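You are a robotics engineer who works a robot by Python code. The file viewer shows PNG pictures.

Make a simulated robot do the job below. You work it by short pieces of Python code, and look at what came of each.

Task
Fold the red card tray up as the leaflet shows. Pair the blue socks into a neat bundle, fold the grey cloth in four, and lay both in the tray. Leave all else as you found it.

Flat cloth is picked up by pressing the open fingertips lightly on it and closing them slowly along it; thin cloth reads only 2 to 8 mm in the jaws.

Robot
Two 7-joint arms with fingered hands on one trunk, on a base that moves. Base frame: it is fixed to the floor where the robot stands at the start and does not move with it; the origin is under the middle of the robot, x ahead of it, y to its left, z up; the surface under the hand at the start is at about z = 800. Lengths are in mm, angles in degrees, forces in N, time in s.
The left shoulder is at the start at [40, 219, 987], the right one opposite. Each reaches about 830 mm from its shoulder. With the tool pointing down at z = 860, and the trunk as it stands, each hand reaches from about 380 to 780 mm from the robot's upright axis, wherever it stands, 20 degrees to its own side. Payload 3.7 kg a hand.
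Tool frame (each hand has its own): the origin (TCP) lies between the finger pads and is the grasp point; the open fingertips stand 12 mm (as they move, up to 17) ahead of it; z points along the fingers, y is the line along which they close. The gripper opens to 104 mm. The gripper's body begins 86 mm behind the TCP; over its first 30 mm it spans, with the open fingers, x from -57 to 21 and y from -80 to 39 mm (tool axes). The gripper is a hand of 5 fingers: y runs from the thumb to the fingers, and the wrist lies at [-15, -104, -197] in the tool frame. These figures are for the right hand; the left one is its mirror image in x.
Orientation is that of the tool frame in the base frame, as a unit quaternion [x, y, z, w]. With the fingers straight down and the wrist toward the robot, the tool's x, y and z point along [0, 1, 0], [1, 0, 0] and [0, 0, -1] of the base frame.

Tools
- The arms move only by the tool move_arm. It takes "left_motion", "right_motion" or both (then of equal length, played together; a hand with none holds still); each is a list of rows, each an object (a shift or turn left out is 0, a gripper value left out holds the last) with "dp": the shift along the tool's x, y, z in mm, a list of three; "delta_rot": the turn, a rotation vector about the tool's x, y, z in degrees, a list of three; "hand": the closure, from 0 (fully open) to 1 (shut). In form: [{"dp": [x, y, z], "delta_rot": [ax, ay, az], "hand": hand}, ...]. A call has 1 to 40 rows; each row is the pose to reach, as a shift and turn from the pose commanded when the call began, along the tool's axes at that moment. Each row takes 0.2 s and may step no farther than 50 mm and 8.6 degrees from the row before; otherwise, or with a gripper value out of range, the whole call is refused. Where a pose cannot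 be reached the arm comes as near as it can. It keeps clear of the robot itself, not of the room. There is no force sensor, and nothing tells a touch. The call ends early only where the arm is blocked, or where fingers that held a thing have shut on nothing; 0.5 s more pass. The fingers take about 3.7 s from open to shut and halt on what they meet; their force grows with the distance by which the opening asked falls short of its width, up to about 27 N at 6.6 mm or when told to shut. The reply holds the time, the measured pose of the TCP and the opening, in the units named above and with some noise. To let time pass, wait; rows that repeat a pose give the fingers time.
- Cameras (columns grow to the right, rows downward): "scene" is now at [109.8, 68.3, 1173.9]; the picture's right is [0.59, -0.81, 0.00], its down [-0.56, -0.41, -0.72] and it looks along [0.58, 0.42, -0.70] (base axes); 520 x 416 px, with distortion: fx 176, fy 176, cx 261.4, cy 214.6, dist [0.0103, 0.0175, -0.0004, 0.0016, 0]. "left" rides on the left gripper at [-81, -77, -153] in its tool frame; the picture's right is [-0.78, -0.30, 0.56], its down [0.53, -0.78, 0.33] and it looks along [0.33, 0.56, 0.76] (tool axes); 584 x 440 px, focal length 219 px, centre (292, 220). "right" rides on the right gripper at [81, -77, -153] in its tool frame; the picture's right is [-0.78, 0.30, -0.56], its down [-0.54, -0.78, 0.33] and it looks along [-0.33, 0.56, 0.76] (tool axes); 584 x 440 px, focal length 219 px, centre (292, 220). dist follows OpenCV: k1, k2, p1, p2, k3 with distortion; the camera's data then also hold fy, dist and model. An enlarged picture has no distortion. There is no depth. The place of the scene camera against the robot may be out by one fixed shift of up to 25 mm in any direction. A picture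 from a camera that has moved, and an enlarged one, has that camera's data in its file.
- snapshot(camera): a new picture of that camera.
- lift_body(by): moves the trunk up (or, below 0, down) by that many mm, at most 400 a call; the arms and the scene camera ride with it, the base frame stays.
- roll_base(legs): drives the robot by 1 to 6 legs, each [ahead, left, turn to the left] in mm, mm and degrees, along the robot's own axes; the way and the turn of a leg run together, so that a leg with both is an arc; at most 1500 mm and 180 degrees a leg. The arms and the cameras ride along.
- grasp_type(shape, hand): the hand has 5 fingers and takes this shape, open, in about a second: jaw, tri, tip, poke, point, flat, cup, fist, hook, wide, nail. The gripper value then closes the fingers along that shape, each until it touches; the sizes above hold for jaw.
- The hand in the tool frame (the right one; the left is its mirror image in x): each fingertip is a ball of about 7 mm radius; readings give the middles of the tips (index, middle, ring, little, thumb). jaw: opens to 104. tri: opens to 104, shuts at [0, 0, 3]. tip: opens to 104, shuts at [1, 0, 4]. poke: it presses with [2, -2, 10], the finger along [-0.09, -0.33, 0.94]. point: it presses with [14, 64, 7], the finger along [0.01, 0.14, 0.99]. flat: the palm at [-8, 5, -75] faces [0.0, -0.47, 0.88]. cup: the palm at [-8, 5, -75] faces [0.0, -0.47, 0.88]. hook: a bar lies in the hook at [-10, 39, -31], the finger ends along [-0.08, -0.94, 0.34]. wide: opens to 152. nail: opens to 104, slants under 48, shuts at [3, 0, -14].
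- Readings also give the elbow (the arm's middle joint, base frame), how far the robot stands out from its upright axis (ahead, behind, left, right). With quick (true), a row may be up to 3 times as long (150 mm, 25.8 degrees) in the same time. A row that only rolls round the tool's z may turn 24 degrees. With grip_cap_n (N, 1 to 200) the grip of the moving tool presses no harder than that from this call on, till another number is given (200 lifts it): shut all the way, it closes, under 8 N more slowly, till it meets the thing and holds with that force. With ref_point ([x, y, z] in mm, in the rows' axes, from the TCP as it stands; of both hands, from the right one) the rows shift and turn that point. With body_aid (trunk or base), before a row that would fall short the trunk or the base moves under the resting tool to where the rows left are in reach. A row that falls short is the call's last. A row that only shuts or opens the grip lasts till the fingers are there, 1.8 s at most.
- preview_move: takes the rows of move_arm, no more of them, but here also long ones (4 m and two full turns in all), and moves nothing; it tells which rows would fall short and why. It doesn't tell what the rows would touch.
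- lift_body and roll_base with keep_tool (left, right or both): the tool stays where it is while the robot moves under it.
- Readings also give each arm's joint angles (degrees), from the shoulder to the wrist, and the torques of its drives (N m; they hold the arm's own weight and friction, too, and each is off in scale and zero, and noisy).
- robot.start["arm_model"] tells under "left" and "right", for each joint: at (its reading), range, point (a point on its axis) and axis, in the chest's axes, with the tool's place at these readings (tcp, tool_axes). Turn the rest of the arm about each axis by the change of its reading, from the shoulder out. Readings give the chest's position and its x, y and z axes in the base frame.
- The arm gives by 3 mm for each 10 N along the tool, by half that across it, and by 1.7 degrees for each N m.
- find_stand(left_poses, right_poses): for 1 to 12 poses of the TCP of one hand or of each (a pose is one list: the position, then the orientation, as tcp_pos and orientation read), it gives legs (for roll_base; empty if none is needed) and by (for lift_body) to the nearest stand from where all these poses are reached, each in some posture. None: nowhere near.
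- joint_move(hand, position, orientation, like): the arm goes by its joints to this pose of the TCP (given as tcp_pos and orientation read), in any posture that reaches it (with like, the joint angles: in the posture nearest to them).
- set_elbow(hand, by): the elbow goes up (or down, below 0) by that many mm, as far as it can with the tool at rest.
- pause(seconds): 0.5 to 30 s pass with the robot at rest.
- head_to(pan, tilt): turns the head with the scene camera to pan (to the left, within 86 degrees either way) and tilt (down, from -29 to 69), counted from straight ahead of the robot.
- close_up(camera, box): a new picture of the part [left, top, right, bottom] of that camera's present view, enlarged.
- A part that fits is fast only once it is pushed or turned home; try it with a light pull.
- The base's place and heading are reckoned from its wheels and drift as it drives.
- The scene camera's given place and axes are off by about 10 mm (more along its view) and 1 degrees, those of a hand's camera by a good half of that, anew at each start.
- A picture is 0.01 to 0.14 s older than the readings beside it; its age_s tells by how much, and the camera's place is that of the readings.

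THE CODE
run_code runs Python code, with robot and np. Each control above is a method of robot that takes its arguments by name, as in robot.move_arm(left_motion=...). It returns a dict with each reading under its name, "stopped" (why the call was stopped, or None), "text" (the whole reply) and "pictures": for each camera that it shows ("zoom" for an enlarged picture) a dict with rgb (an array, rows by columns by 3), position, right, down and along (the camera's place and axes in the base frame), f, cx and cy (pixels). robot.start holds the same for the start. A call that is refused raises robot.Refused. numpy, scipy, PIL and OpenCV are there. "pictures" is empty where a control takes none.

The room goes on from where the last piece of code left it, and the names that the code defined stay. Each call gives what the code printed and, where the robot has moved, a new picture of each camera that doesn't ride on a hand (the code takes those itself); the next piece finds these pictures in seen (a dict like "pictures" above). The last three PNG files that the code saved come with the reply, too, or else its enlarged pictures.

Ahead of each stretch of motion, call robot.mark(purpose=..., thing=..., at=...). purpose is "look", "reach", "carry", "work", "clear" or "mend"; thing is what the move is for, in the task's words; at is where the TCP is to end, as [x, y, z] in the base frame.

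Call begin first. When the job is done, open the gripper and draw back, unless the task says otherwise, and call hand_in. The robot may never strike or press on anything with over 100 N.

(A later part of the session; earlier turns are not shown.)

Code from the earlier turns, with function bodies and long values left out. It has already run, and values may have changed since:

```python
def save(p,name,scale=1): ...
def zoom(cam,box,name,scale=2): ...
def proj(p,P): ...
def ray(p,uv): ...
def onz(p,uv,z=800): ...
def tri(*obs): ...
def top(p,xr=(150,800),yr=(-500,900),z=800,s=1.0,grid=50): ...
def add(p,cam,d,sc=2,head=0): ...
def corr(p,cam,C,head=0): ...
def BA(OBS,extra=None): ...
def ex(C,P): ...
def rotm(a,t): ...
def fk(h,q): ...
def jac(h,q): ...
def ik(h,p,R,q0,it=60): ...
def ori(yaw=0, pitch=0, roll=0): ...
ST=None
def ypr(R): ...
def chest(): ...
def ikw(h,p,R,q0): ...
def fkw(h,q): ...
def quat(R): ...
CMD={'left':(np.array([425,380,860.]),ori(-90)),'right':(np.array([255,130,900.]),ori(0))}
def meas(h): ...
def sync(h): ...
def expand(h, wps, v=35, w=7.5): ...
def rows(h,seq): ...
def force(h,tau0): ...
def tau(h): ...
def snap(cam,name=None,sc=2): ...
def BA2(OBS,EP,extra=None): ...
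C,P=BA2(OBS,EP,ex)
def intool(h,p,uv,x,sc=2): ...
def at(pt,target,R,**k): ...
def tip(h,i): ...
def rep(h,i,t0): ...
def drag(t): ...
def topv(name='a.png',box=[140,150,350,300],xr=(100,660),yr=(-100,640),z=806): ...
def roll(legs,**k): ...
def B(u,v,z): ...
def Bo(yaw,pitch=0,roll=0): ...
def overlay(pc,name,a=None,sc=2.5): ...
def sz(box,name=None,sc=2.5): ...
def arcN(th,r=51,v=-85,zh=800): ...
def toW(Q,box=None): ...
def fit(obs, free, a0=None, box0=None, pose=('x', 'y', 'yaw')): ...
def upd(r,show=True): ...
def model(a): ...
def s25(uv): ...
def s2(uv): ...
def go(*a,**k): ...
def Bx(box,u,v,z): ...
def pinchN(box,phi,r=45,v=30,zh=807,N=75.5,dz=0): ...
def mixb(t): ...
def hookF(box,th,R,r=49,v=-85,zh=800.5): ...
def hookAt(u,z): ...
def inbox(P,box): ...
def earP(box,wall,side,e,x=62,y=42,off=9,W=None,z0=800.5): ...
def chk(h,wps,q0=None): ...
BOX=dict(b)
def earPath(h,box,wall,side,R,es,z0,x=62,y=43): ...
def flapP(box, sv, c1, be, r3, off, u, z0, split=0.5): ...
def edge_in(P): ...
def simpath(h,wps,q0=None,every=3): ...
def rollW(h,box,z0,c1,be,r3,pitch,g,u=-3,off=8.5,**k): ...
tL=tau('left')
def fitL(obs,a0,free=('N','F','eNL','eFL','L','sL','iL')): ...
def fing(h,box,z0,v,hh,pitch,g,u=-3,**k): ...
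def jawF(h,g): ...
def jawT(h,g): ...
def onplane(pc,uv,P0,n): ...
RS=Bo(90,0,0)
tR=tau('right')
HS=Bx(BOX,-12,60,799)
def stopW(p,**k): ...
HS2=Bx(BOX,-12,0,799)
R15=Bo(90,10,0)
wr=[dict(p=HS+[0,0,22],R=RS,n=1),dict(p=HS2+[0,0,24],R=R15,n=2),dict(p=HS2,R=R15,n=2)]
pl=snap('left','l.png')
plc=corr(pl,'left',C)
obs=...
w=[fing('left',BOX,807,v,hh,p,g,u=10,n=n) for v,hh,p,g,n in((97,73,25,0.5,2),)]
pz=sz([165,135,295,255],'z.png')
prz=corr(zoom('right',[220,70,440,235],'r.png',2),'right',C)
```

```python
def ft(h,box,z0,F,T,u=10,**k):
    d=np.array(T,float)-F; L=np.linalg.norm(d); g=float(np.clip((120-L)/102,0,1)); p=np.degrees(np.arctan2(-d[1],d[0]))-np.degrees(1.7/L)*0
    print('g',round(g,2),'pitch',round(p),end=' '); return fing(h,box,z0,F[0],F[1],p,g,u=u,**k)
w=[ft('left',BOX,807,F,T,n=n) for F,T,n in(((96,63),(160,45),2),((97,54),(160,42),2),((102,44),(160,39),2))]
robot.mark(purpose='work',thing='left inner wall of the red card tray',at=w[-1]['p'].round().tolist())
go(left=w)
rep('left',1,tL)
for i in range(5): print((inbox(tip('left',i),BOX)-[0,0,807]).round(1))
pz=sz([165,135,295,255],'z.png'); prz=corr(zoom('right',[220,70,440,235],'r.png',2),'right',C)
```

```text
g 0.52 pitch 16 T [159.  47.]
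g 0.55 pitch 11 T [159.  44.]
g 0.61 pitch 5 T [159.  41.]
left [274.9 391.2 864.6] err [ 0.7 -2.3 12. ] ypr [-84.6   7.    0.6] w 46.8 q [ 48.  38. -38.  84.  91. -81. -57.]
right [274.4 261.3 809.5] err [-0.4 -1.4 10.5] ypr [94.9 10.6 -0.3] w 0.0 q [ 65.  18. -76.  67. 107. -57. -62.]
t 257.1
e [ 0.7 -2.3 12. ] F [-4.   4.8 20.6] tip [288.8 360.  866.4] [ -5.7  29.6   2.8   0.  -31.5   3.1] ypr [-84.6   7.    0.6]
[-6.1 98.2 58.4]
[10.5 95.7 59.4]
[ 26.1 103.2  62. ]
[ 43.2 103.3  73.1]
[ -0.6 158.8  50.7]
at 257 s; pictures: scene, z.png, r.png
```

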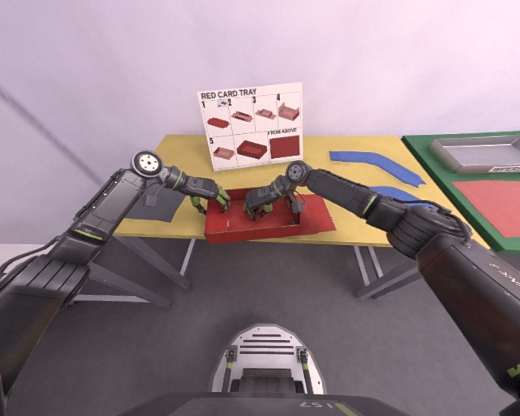

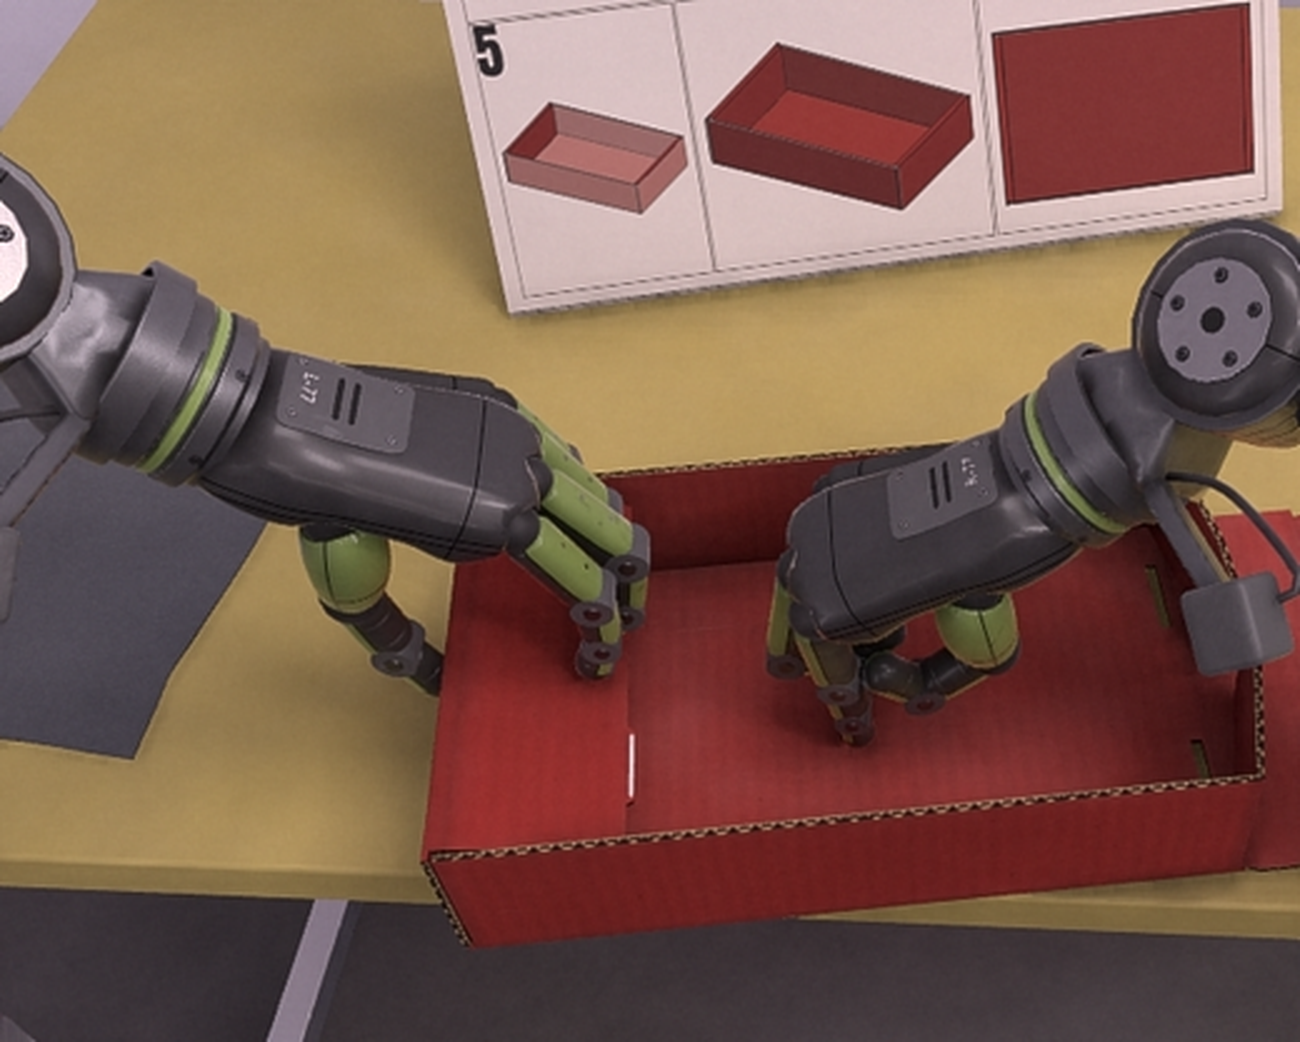

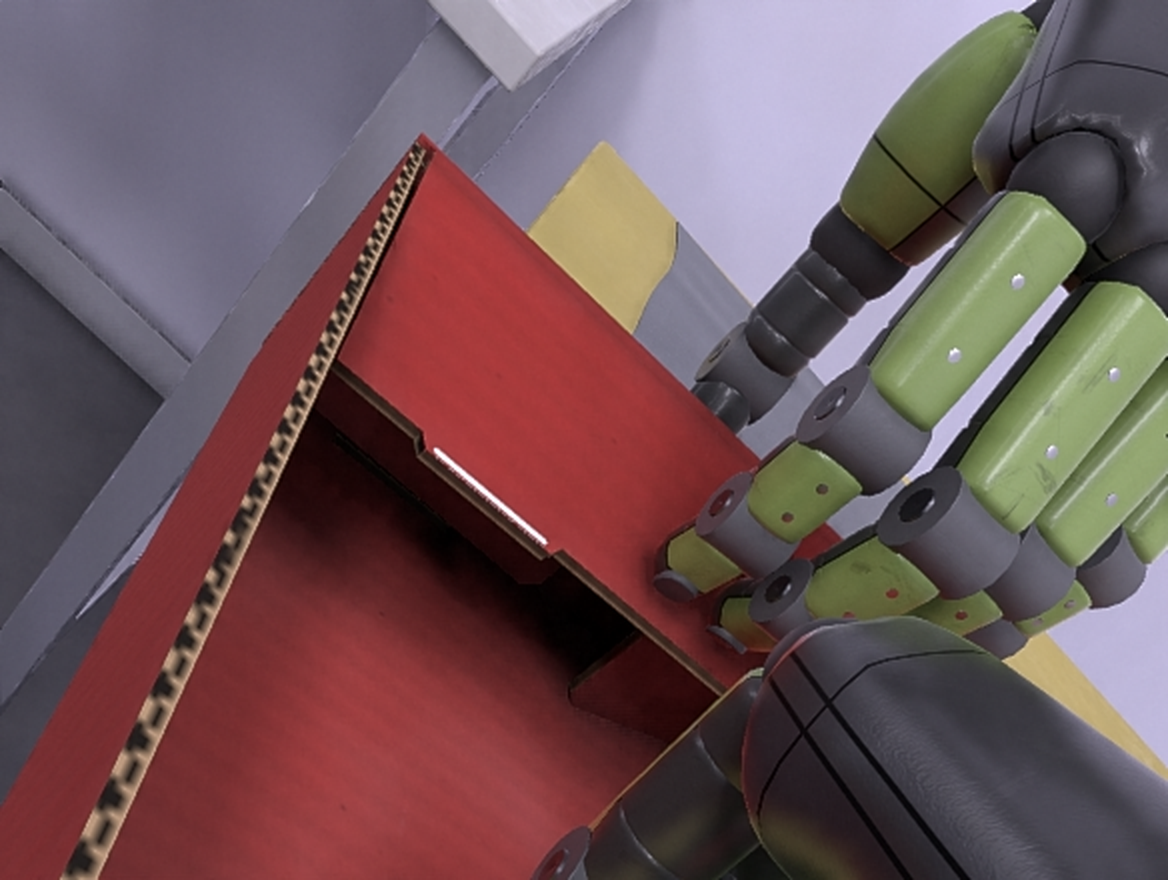

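```python
w=[ft('left',BOX,807,F,T,n=n) for F,T,n in(((97,66),(160,48),1),((99,79),(160,52),2))]
for x in w: x['g']=0.52
robot.mark(purpose='mend',thing='far left ear of the red card tray',at=w[-1]['p'].round().tolist())
go(left=w)
rep('left',1,tL)
for i in range(5): print((inbox(tip('left',i),BOX)-[0,0,807]).round(1))
pz=sz([165,135,295,255],'z.png'); prz=corr(zoom('right',[220,70,440,235],'r.png',2),'right',C)
```

```text
g 0.53 pitch 16 T [159.  50.]
g 0.52 pitch 24 T [159.  54.]
left [274.4 393.2 877. ] err [ 0.2 -0.2  0.4] ypr [-84.9  23.9   0.1] w 51.9 q [ 41.  38. -28.  80. 104. -79. -67.]
right [274.7 261.8 809.7] err [-0.1 -0.9 10.7] ypr [95.  10.6 -0.2] w 0.0 q [ 65.  18. -76.  68. 107. -57. -62.]
t 258.4
e [ 0.2 -0.2  0.4] F [-2.   5.5  1.3] tip [288.  362.  886.2] [ -5.8  32.1   4.1   0.3 -34.8   2.5] ypr [-84.9  23.9   0.1]
[-6.6 99.  79.3]
[ 9.9 97.7 79.2]
[ 26.4 100.3  82. ]
[ 42.2 102.8  94.9]
[ -0.6 160.8  53.6]
at 258 s; pictures: scene, z.png, r.png
```

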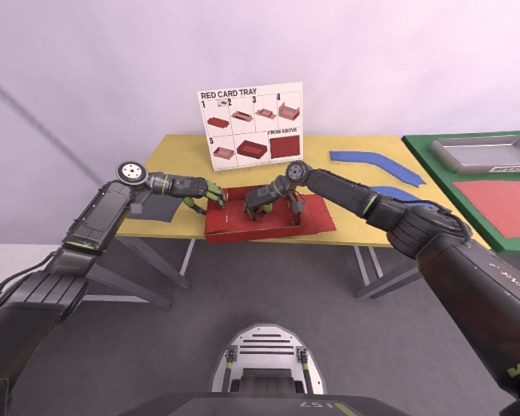

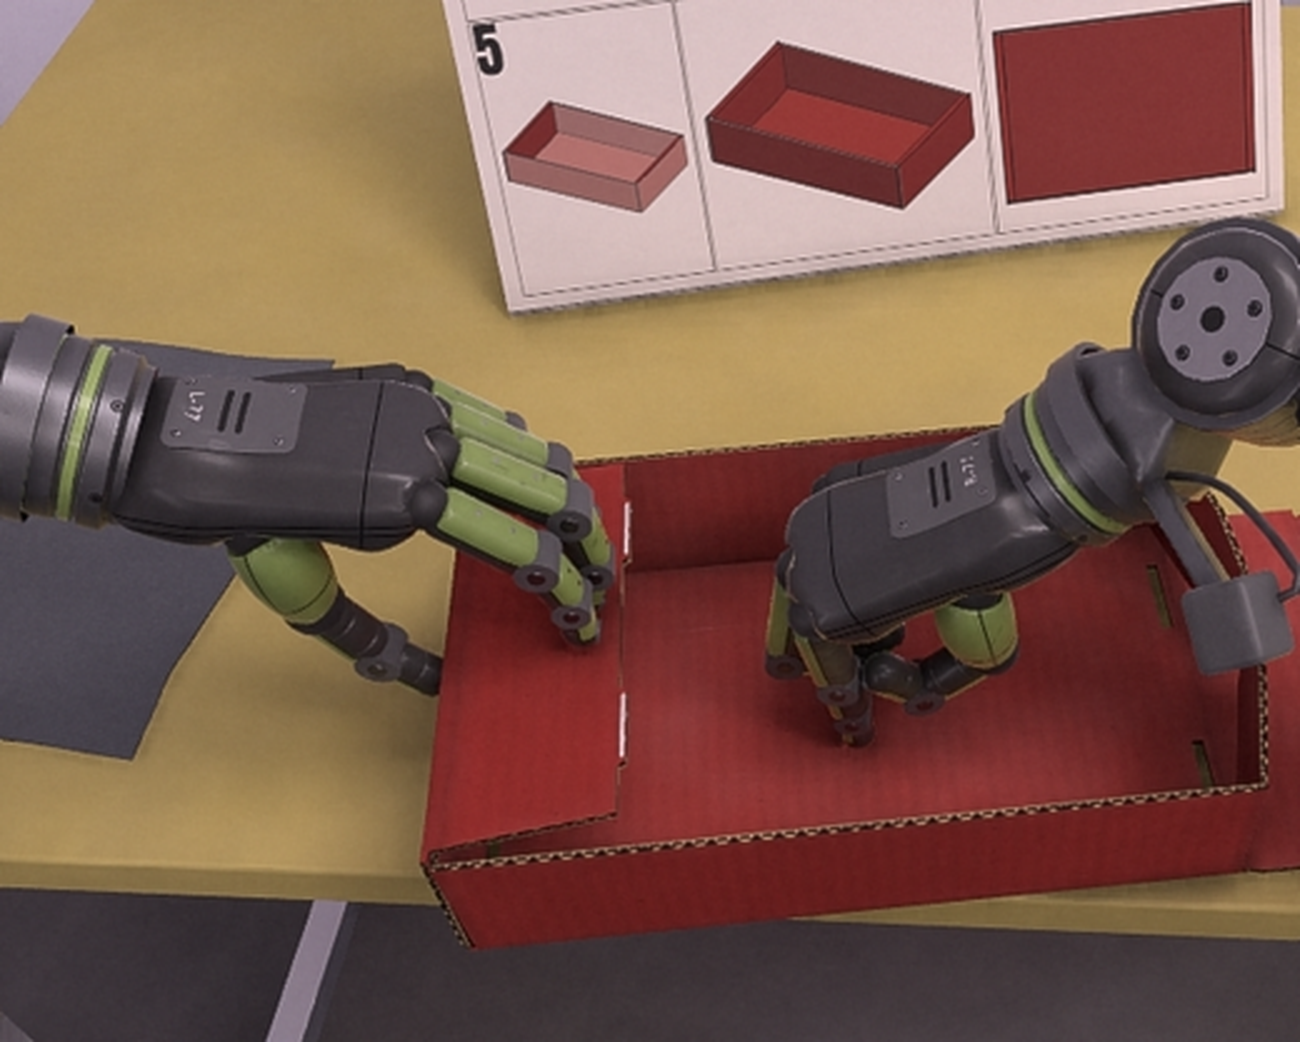

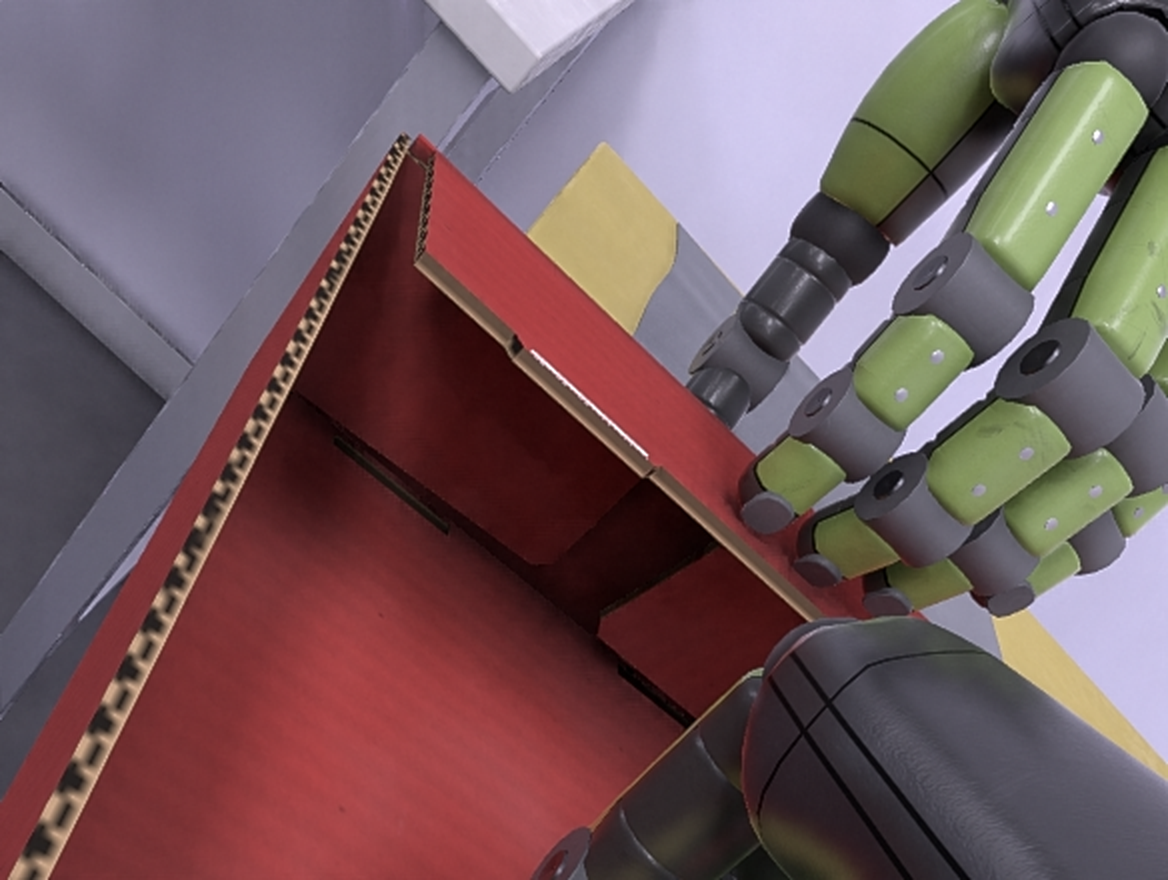

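```python
w=[ft('left',BOX,807,F,T,n=n) for F,T,n in(((96,66),(160,47),2),((97,54),(160,42),2),((102,44),(160,38),2),((113,33),(160,33),3))]
robot.mark(purpose='work',thing='left inner wall of the red card tray',at=w[-1]['p'].round().tolist())
go(left=w)
rep('left',1,tL)
for i in range(5): print((inbox(tip('left',i),BOX)-[0,0,807]).round(1))
pz=sz([165,135,295,255],'z.png'); prz=corr(zoom('right',[220,70,440,235],'r.png',2),'right',C)
```

```text
g 0.52 pitch 17 T [159.  49.]
g 0.55 pitch 11 T [159.  44.]
g 0.6 pitch 6 T [159.  40.]
g 0.72 pitch 0 T [158.  34.]
left [274.1 399.9 847.7] err [0.3 1.2 3.7] ypr [-84.7  -0.2   0.4] w 37.2 q [ 50.  38. -42.  84.  86. -82. -54.]
right [274.7 261.8 809.7] err [-0.1 -0.9 10.7] ypr [94.9 10.6 -0.3] w 0.0 q [ 65.  18. -76.  68. 107. -57. -62.]
t 260.7
e [0.3 1.2 3.7] F [-3.9  7.9  8.1] tip [287.  377.1 844.6] [ -6.4  21.    2.9   0.1 -22.9   2.3] ypr [-84.7  -0.2   0.4]
[ -6.9 115.7  37.7]
[ 10.2 112.8  37.6]
[ 26.4 115.9  41.1]
[ 41.3 113.7  53.6]
[ -0.5 159.6  38.5]
at 261 s; pictures: scene, z.png, r.png
```

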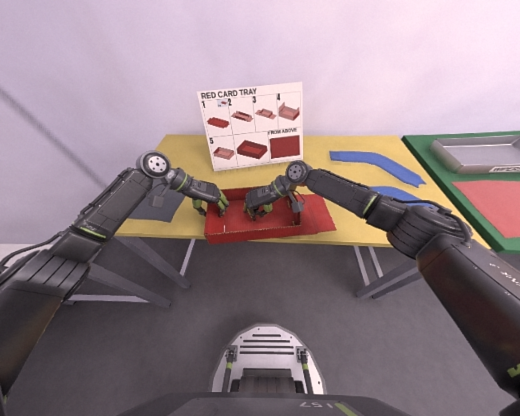

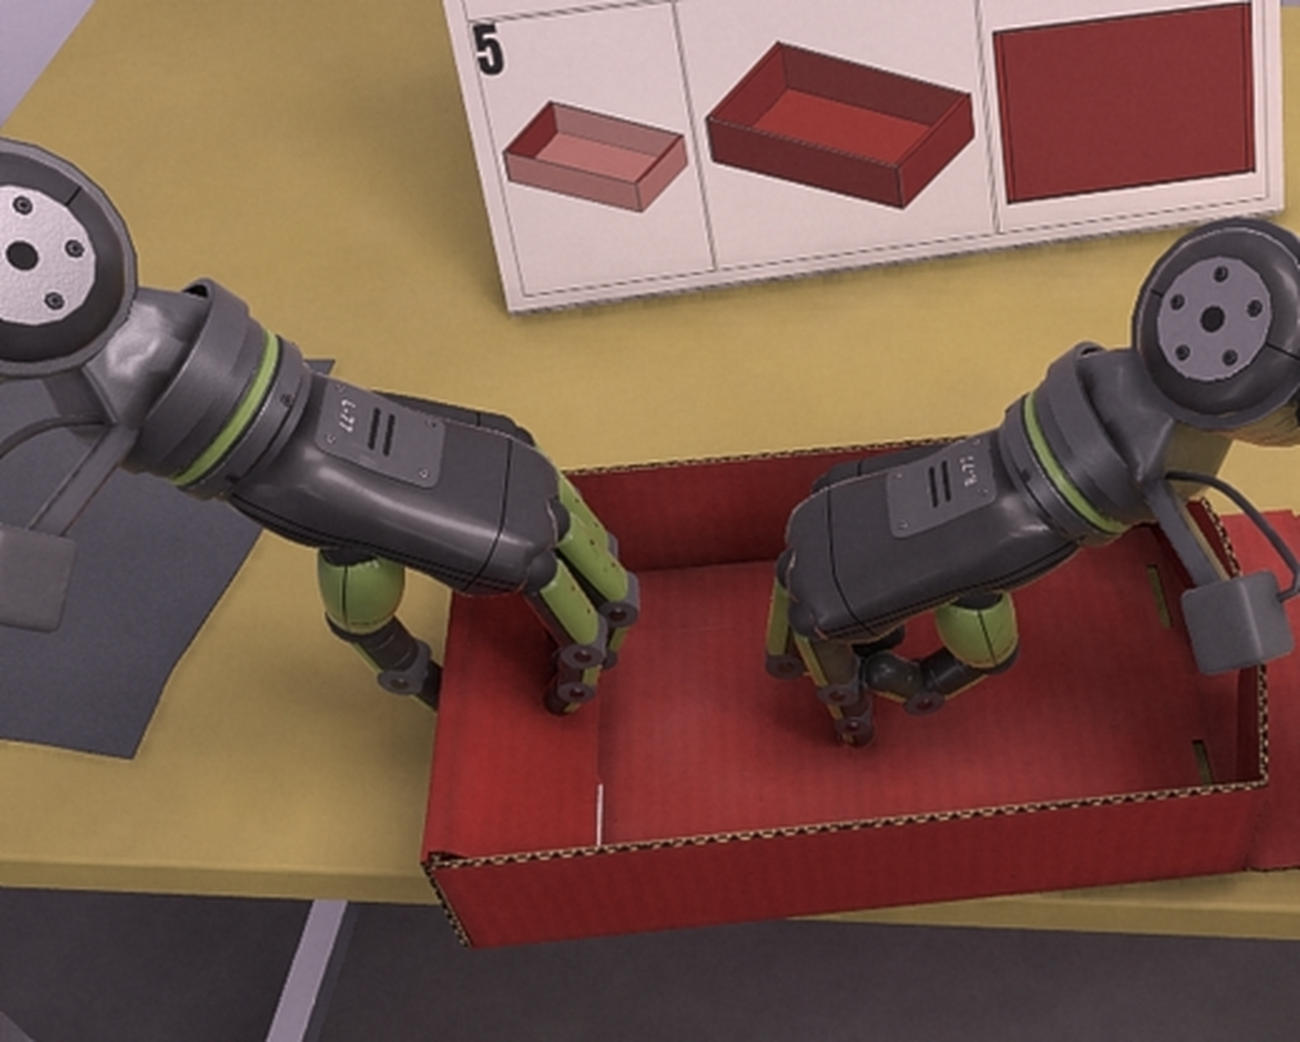

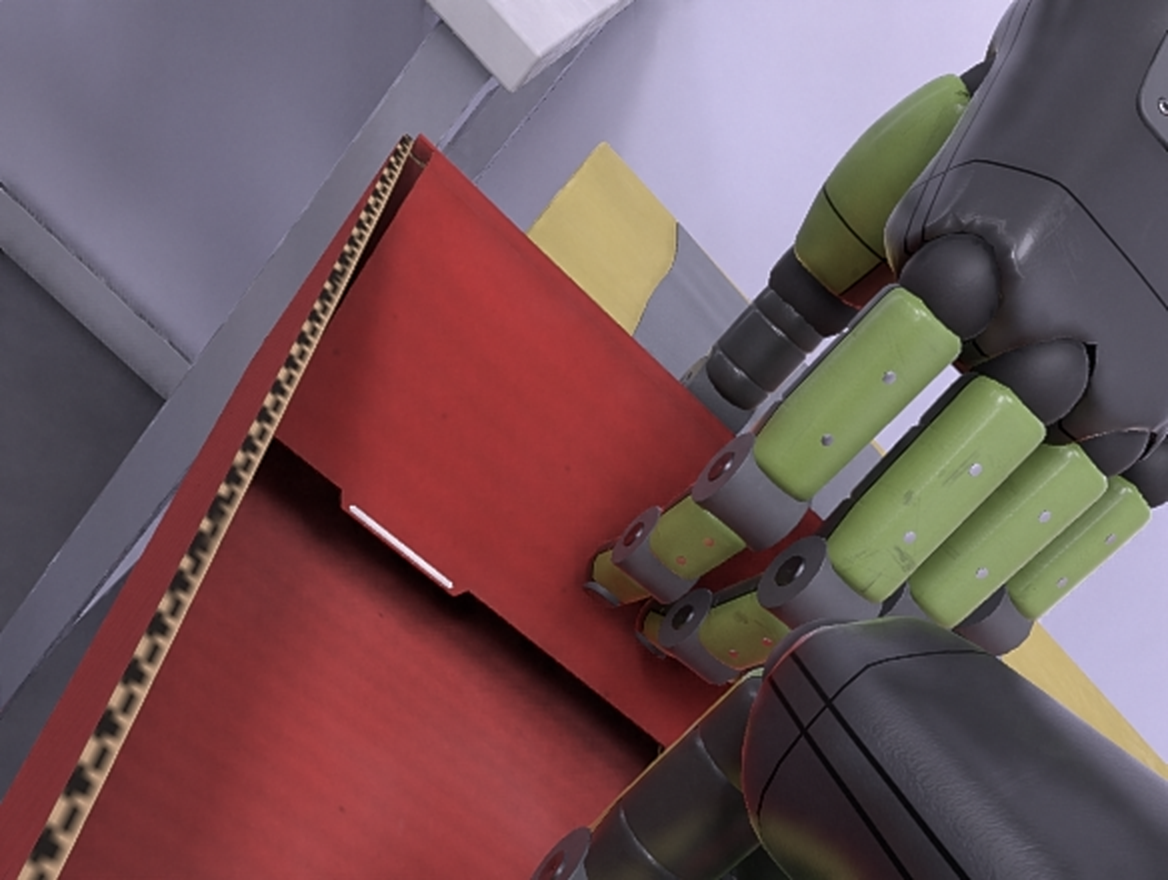

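```python
w=[ft('left',BOX,807,F,T,n=n) for F,T,n in(((124,25),(160,28),3),((136,21),(160,23),3))]
w+=[dict(w[-1],g=1.0,n=4)]
robot.mark(purpose='work',thing='left inner wall of the red card tray',at=w[-1]['p'].round().tolist())
r=go(left=w,grip_cap_n=200)
print(r['text'])
rep('left',1,tL)
for i in range(5): print((inbox(tip('left',i),BOX)-[0,0,807]).round(1))
pz=sz([185,165,255,245],'z.png'); prz=corr(zoom('right',[240,80,400,200],'r.png',2),'right',C)
```

```text
g 0.82 pitch -5 T [158.  29.]
g 0.94 pitch -5 T [158.  24.]
left [273.8 407.9 844.5] err [ 1.  -1.9 11.6] ypr [-84.8  -4.1   0.6] w 23.4 q [ 52.  38. -44.  84.  84. -84. -53.]
right [274.8 261.2 809.6] err [-0.  -1.5 10.6] ypr [94.9 10.7 -0.5] w 0.0 q [ 65.  18. -76.  67. 107. -57. -62.]
t 262.8
time_s: 262.8
left_tcp_pos: [273.8, 407.9, 844.5]
left_orientation: [0.998, 0.045, 0.004, -0.036]
left_width: 23.4
left_shape: jaw
left_fingertips: [[-5.3, 14.7, 3.3], [10.8, 16.2, 2.0], [26.6, 16.5, -0.1], [41.5, 18.8, -12.3], [0.1, -14.9, 0.6]]
left_joint angles: [51.5, 38.1, -44.2, 84.0, 83.9, -83.7, -53.1]
left_joint torques: [6.69, 2.42, 0.75, -0.53, -0.62, 0.01, -0.09]
left_elbow: [23.1, 628.0, 989.1]
right_tcp_pos: [274.8, 261.2, 809.6]
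right_orientation: [-0.042, 0.995, 0.093, 0.0]
right_width: 0.0
right_shape: poke
right_fingertips: [[2.4, 0.0, 3.3], [-8.7, -3.1, -47.5], [-25.2, -6.9, -54.7], [-36.9, -7.9, -62.2], [6.5, -3.9, -41.4]]
right_joint angles: [65.0, 18.1, -76.1, 67.4, 106.6, -57.1, -62.0]
right_joint torques: [7.99, -1.01, -0.01, 1.5, -0.76, 0.27, -0.15]
right_elbow: [88.2, -76.0, 1012.9]
left joints allow a turn about the tool's z of: [130.0, -130.0]
trunk travel left (down, up): [-375.0, 97.0]
robot x, y, heading: [-232.7, 223.8, -0.3]
stands out: [580.0, 360.0, 480.0, 380.0]
chest position: [-231.9, 225.2, 1137.8]
chest axes: [[1.0, -0.0062, 0.0015], [0.0062, 1.0, 0.0005], [-0.0015, -0.0005, 1.0]]
head pan, tilt: [-0.1, 52.0]
e [ 1.  -1.9 11.6] F [-4.2  5.3 20.2] tip [286.  392.9 841.5] [ -5.3  14.7   3.3   0.1 -14.9   0.6] ypr [-84.8  -4.1   0.6]
[ -5.4 130.3  33.1]
[ 10.7 128.7  34.5]
[ 26.5 128.2  36.7]
[ 41.2 125.1  48.9]
[ -0.1 159.6  38. ]
at 263 s; pictures: scene, z.png, r.png
```

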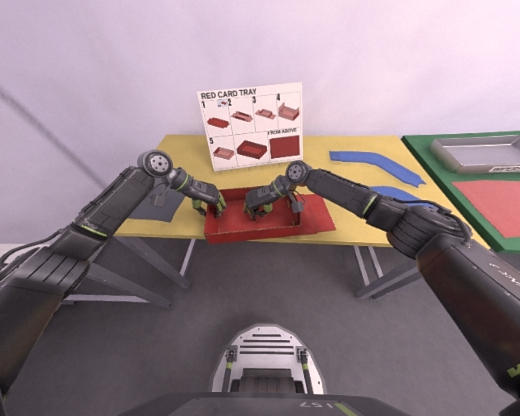

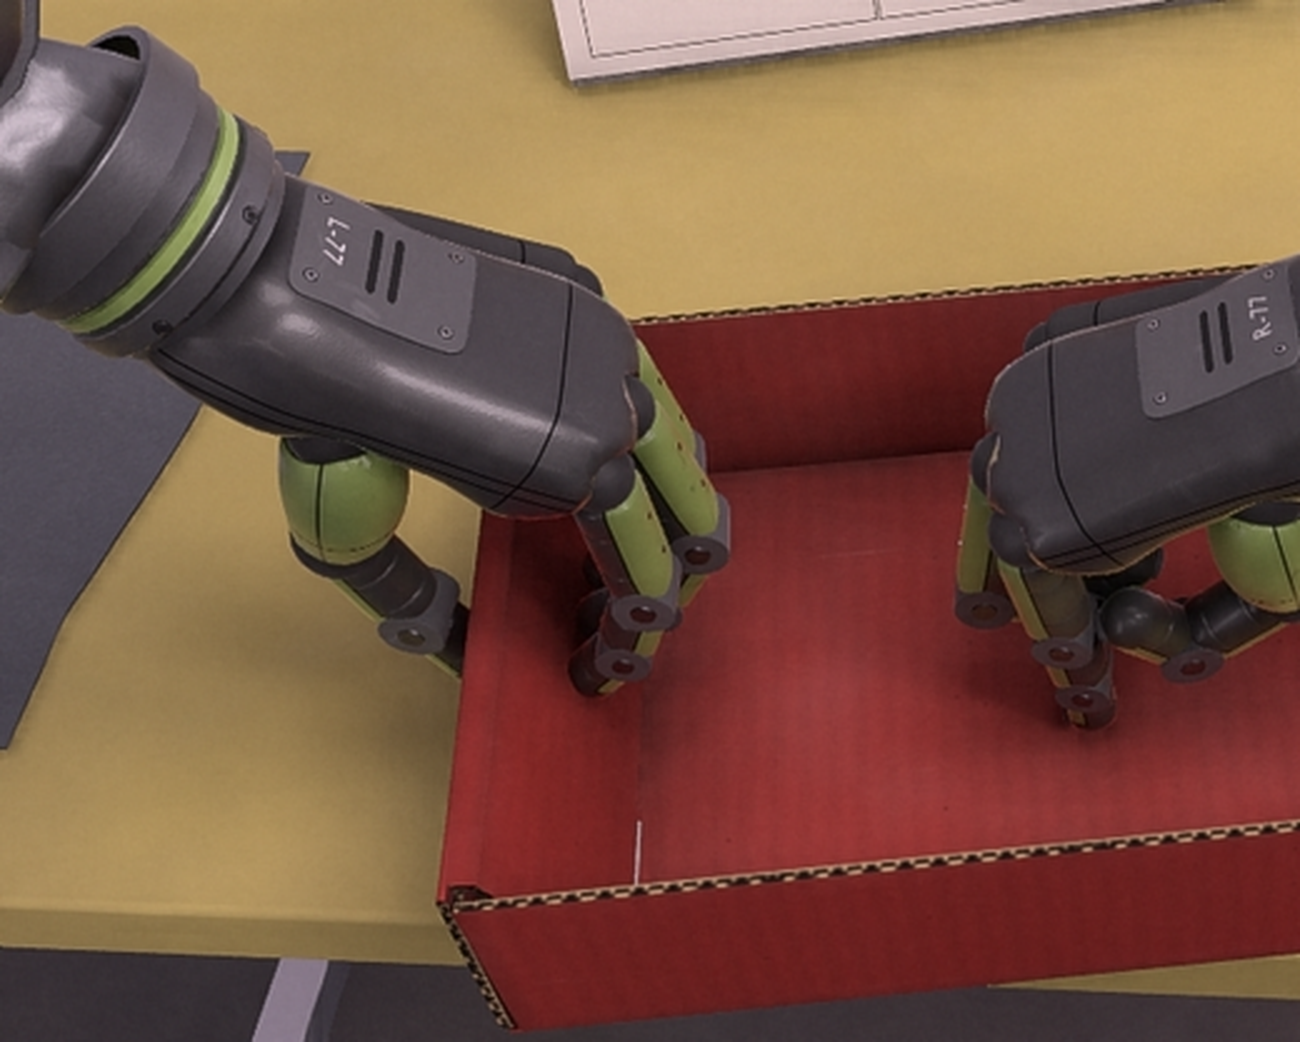

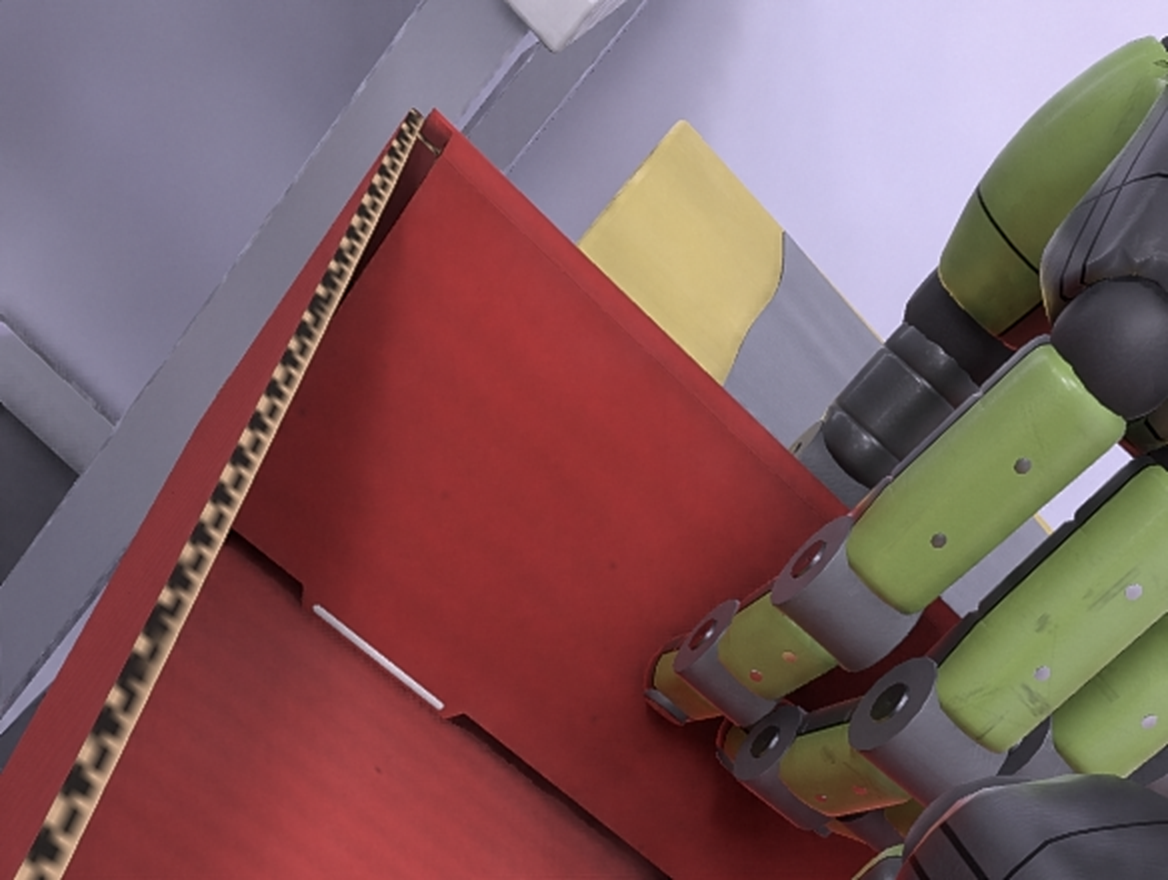

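```python
p,R=CMD['left']
robot.mark(purpose='work',thing='tabs of the left inner wall of the red card tray',at=(p+[0,0,14]).round().tolist())
r=go(left=[dict(p=p+[0,0,14],R=R,g=1.0,n=2),dict(p=p+[0,1,14],R=R,g=1.0,n=3)])
print([l for l in r['text'].split('\n') if ':' not in l or 'click' in l.lower()])
rep('left',1,tL)
for i in range(5): print((inbox(tip('left',i),BOX)-[0,0,807]).round(1))
pz=sz([185,165,255,245],'z.png'); prz=corr(zoom('right',[240,80,400,200],'r.png',2),'right',C)
```

```text
left [272.9 410.  846.6] err [ 0.1 -0.8 -0.3] ypr [-84.9  -4.5   0.1] w 19.2 q [ 52.  38. -44.  84.  84. -85. -53.]
right [274.7 261.9 809.4] err [-0.1 -0.8 10.4] ypr [95.  10.7 -0.2] w 0.0 q [ 65.  18. -76.  68. 107. -57. -62.]
t 264.1
[]
e [ 0.1 -0.8 -0.3] F [-0.8  1.9 -0. ] tip [285.1 395.2 842.1] [ -5.3  14.7   3.3   0.  -14.1   0.8] ypr [-84.9  -4.5   0.1]
[ -6.2 132.5  35.2]
[  9.9 131.1  35.1]
[ 26.3 133.2  37.2]
[ 41.1 130.8  50.5]
[ -0.8 161.   39.9]
at 264 s; pictures: scene, z.png, r.png
```

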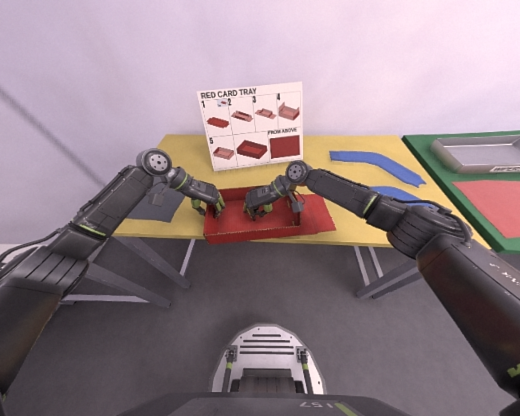

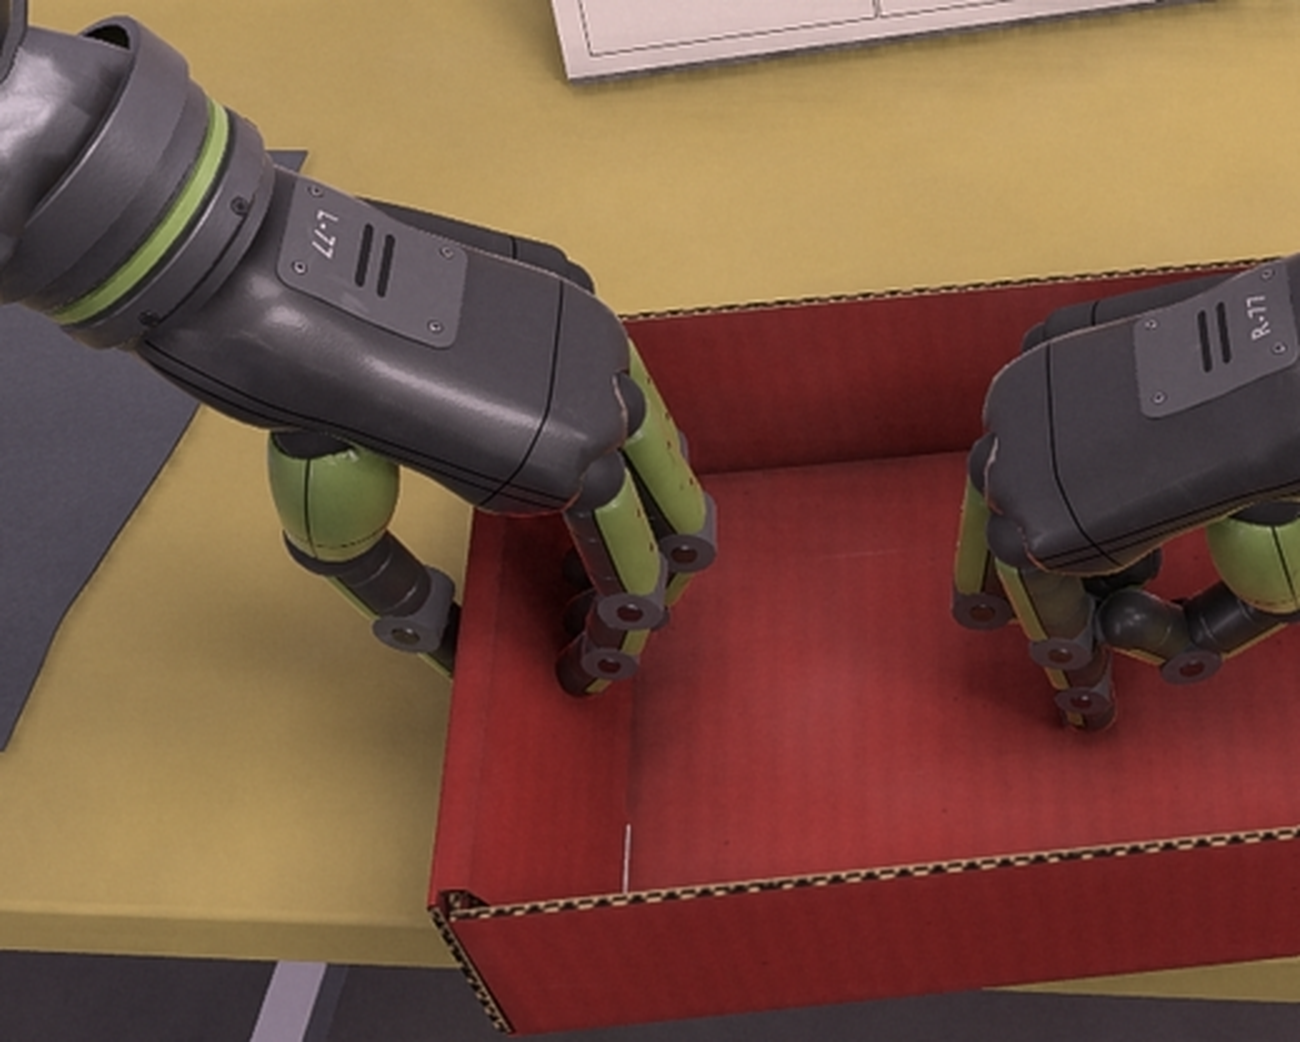

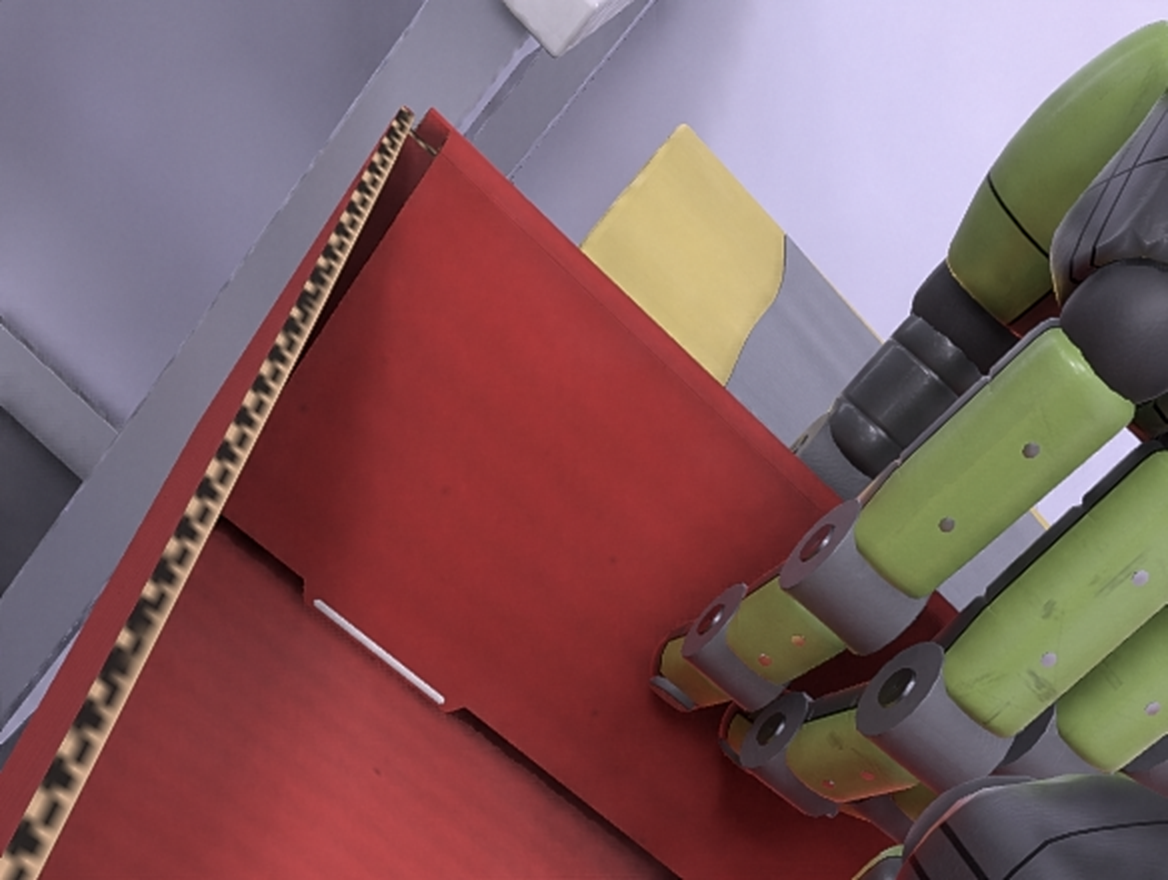

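```python
prz2=corr(zoom('right',[262,140,322,185],'r.png',2),'right',C)
b=dict(BOX,c=np.array([287.3,262.4]),yaw=4.7,z=803.6)
for uv in((305,600),(447,712)):
    print(inbox(onz(prz,np.array(uv)/2,803.6+1.5),b).round(1))
print('slot edge from earlier fit: 139.3; left w',ST['left_width'],ST['left_fingertips'])
plz=zoom('left',[230,120,470,300],'l.png',2)
```

```text
[-63.1 123.3 805.1]
[-31.9 123.  805.1]
slot edge from earlier fit: 139.3; left w 19.2 [[-5.3, 14.7, 3.3], [10.8, 16.1, 3.3], [27.2, 13.8, 1.4], [42.0, 15.1, -12.1], [0.0, -14.1, 0.8]]
at 264 s; pictures: r.png, l.png
```

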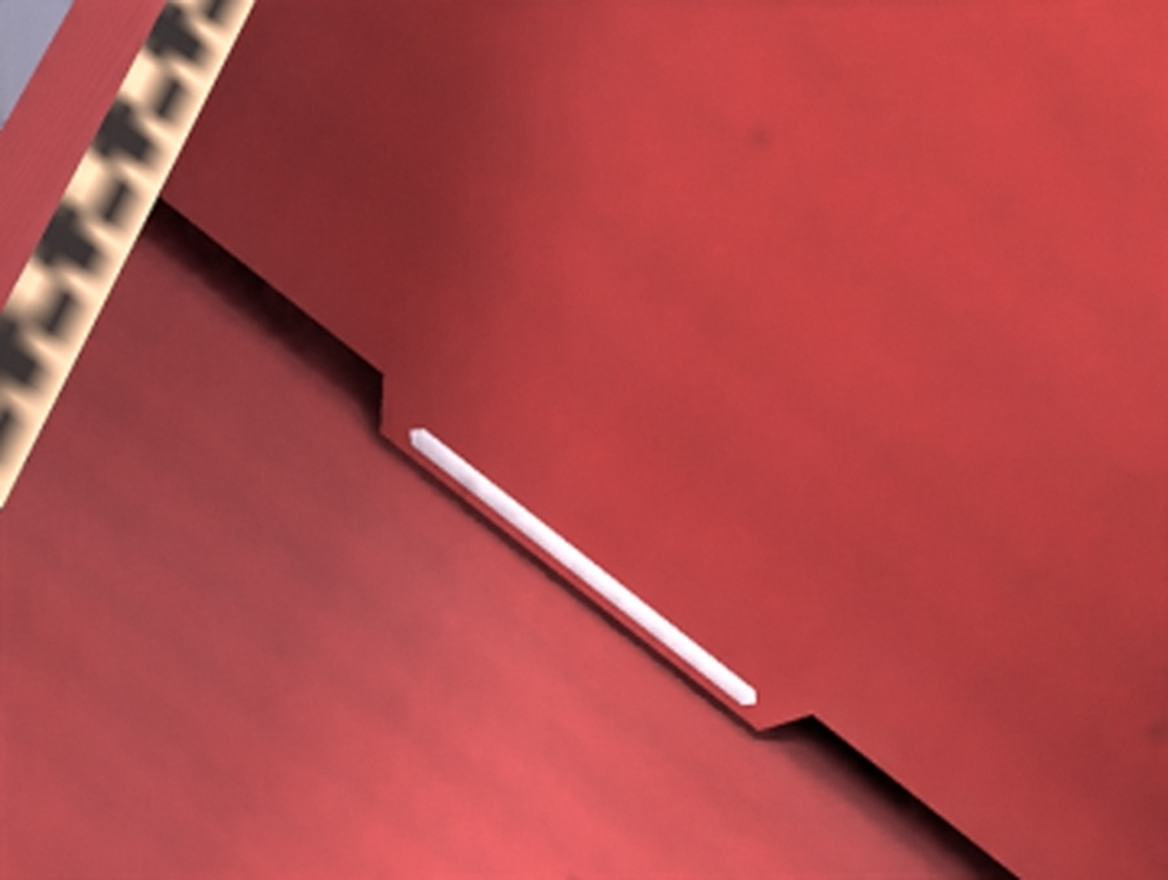

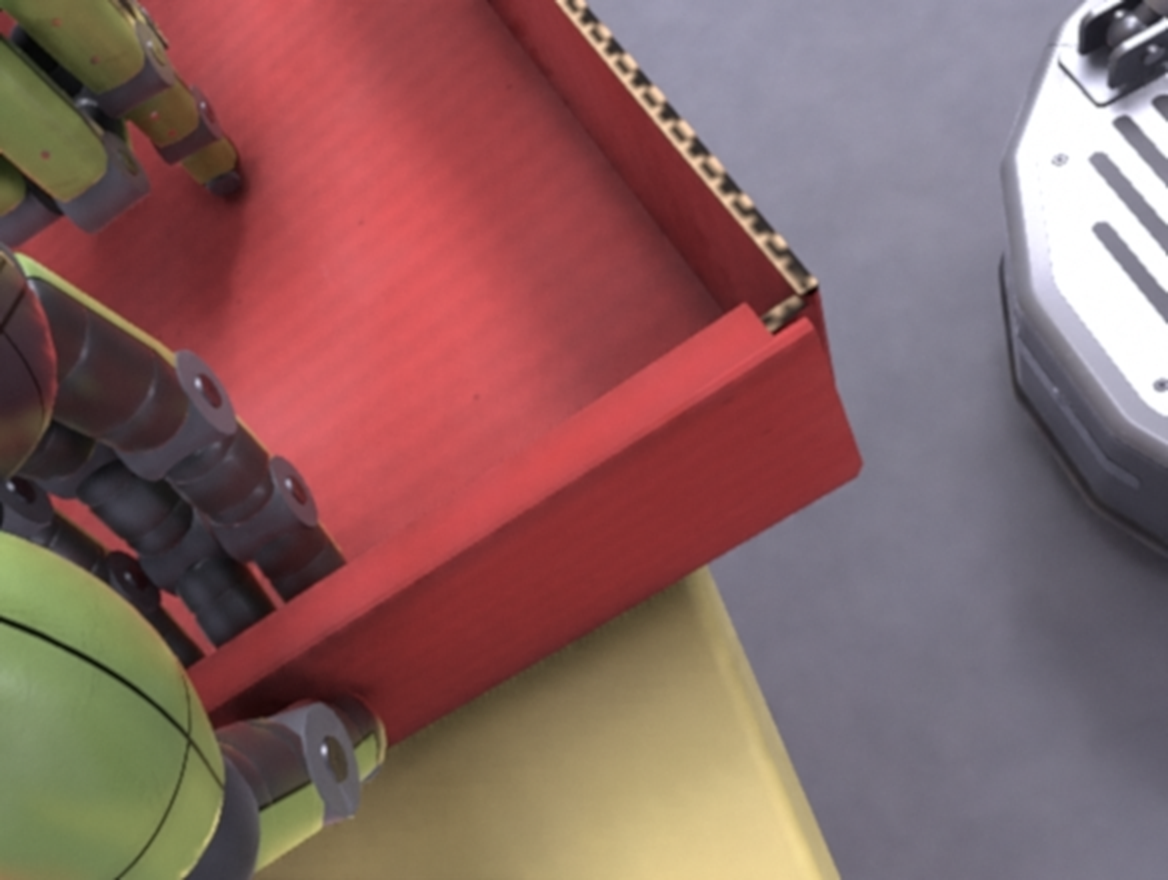

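```python
p,R=CMD['left']
robot.mark(purpose='work',thing='tabs of the left inner wall of the red card tray',at=p.round().tolist())
r=go(left=[dict(p=p+[0,0,2],R=Bo(-90,7,0),g=1.0,n=3),dict(p=p+[0,1,2],R=Bo(-90,7,0),g=1.0,n=2)])
rep('left',1,tL)
for i in range(5): print((inbox(tip('left',i),BOX)-[0,0,807]).round(1))
pz=sz([185,165,255,245],'z.png'); prz=corr(zoom('right',[240,80,400,200],'r.png',2),'right',C)
```

```text
left [273.  411.8 848.2] err [ 0.2 -0.  -0.7] ypr [-85.1   6.7   0.1] w 18.3 q [ 47.  40. -38.  82.  93. -81. -60.]
right [274.9 262.3 809.4] err [ 0.1 -0.4 10.4] ypr [95.  10.7 -0.2] w 0.0 q [ 65.  18. -76.  68. 107. -57. -62.]
t 265.8
e [ 0.2 -0.  -0.7] F [-2.8  2.7 -5.1] tip [285.8 398.3 846.7] [ -6.2  13.9   3.1  -0.4 -12.2   0.5] ypr [-85.1   6.7   0.1]
[ -6.8 134.5  39.7]
[ 11.  134.   39.7]
[ 26.6 134.7  41.4]
[ 41.4 134.9  55. ]
[ -1.  160.7  39.3]
at 266 s; pictures: scene, z.png, r.png
```

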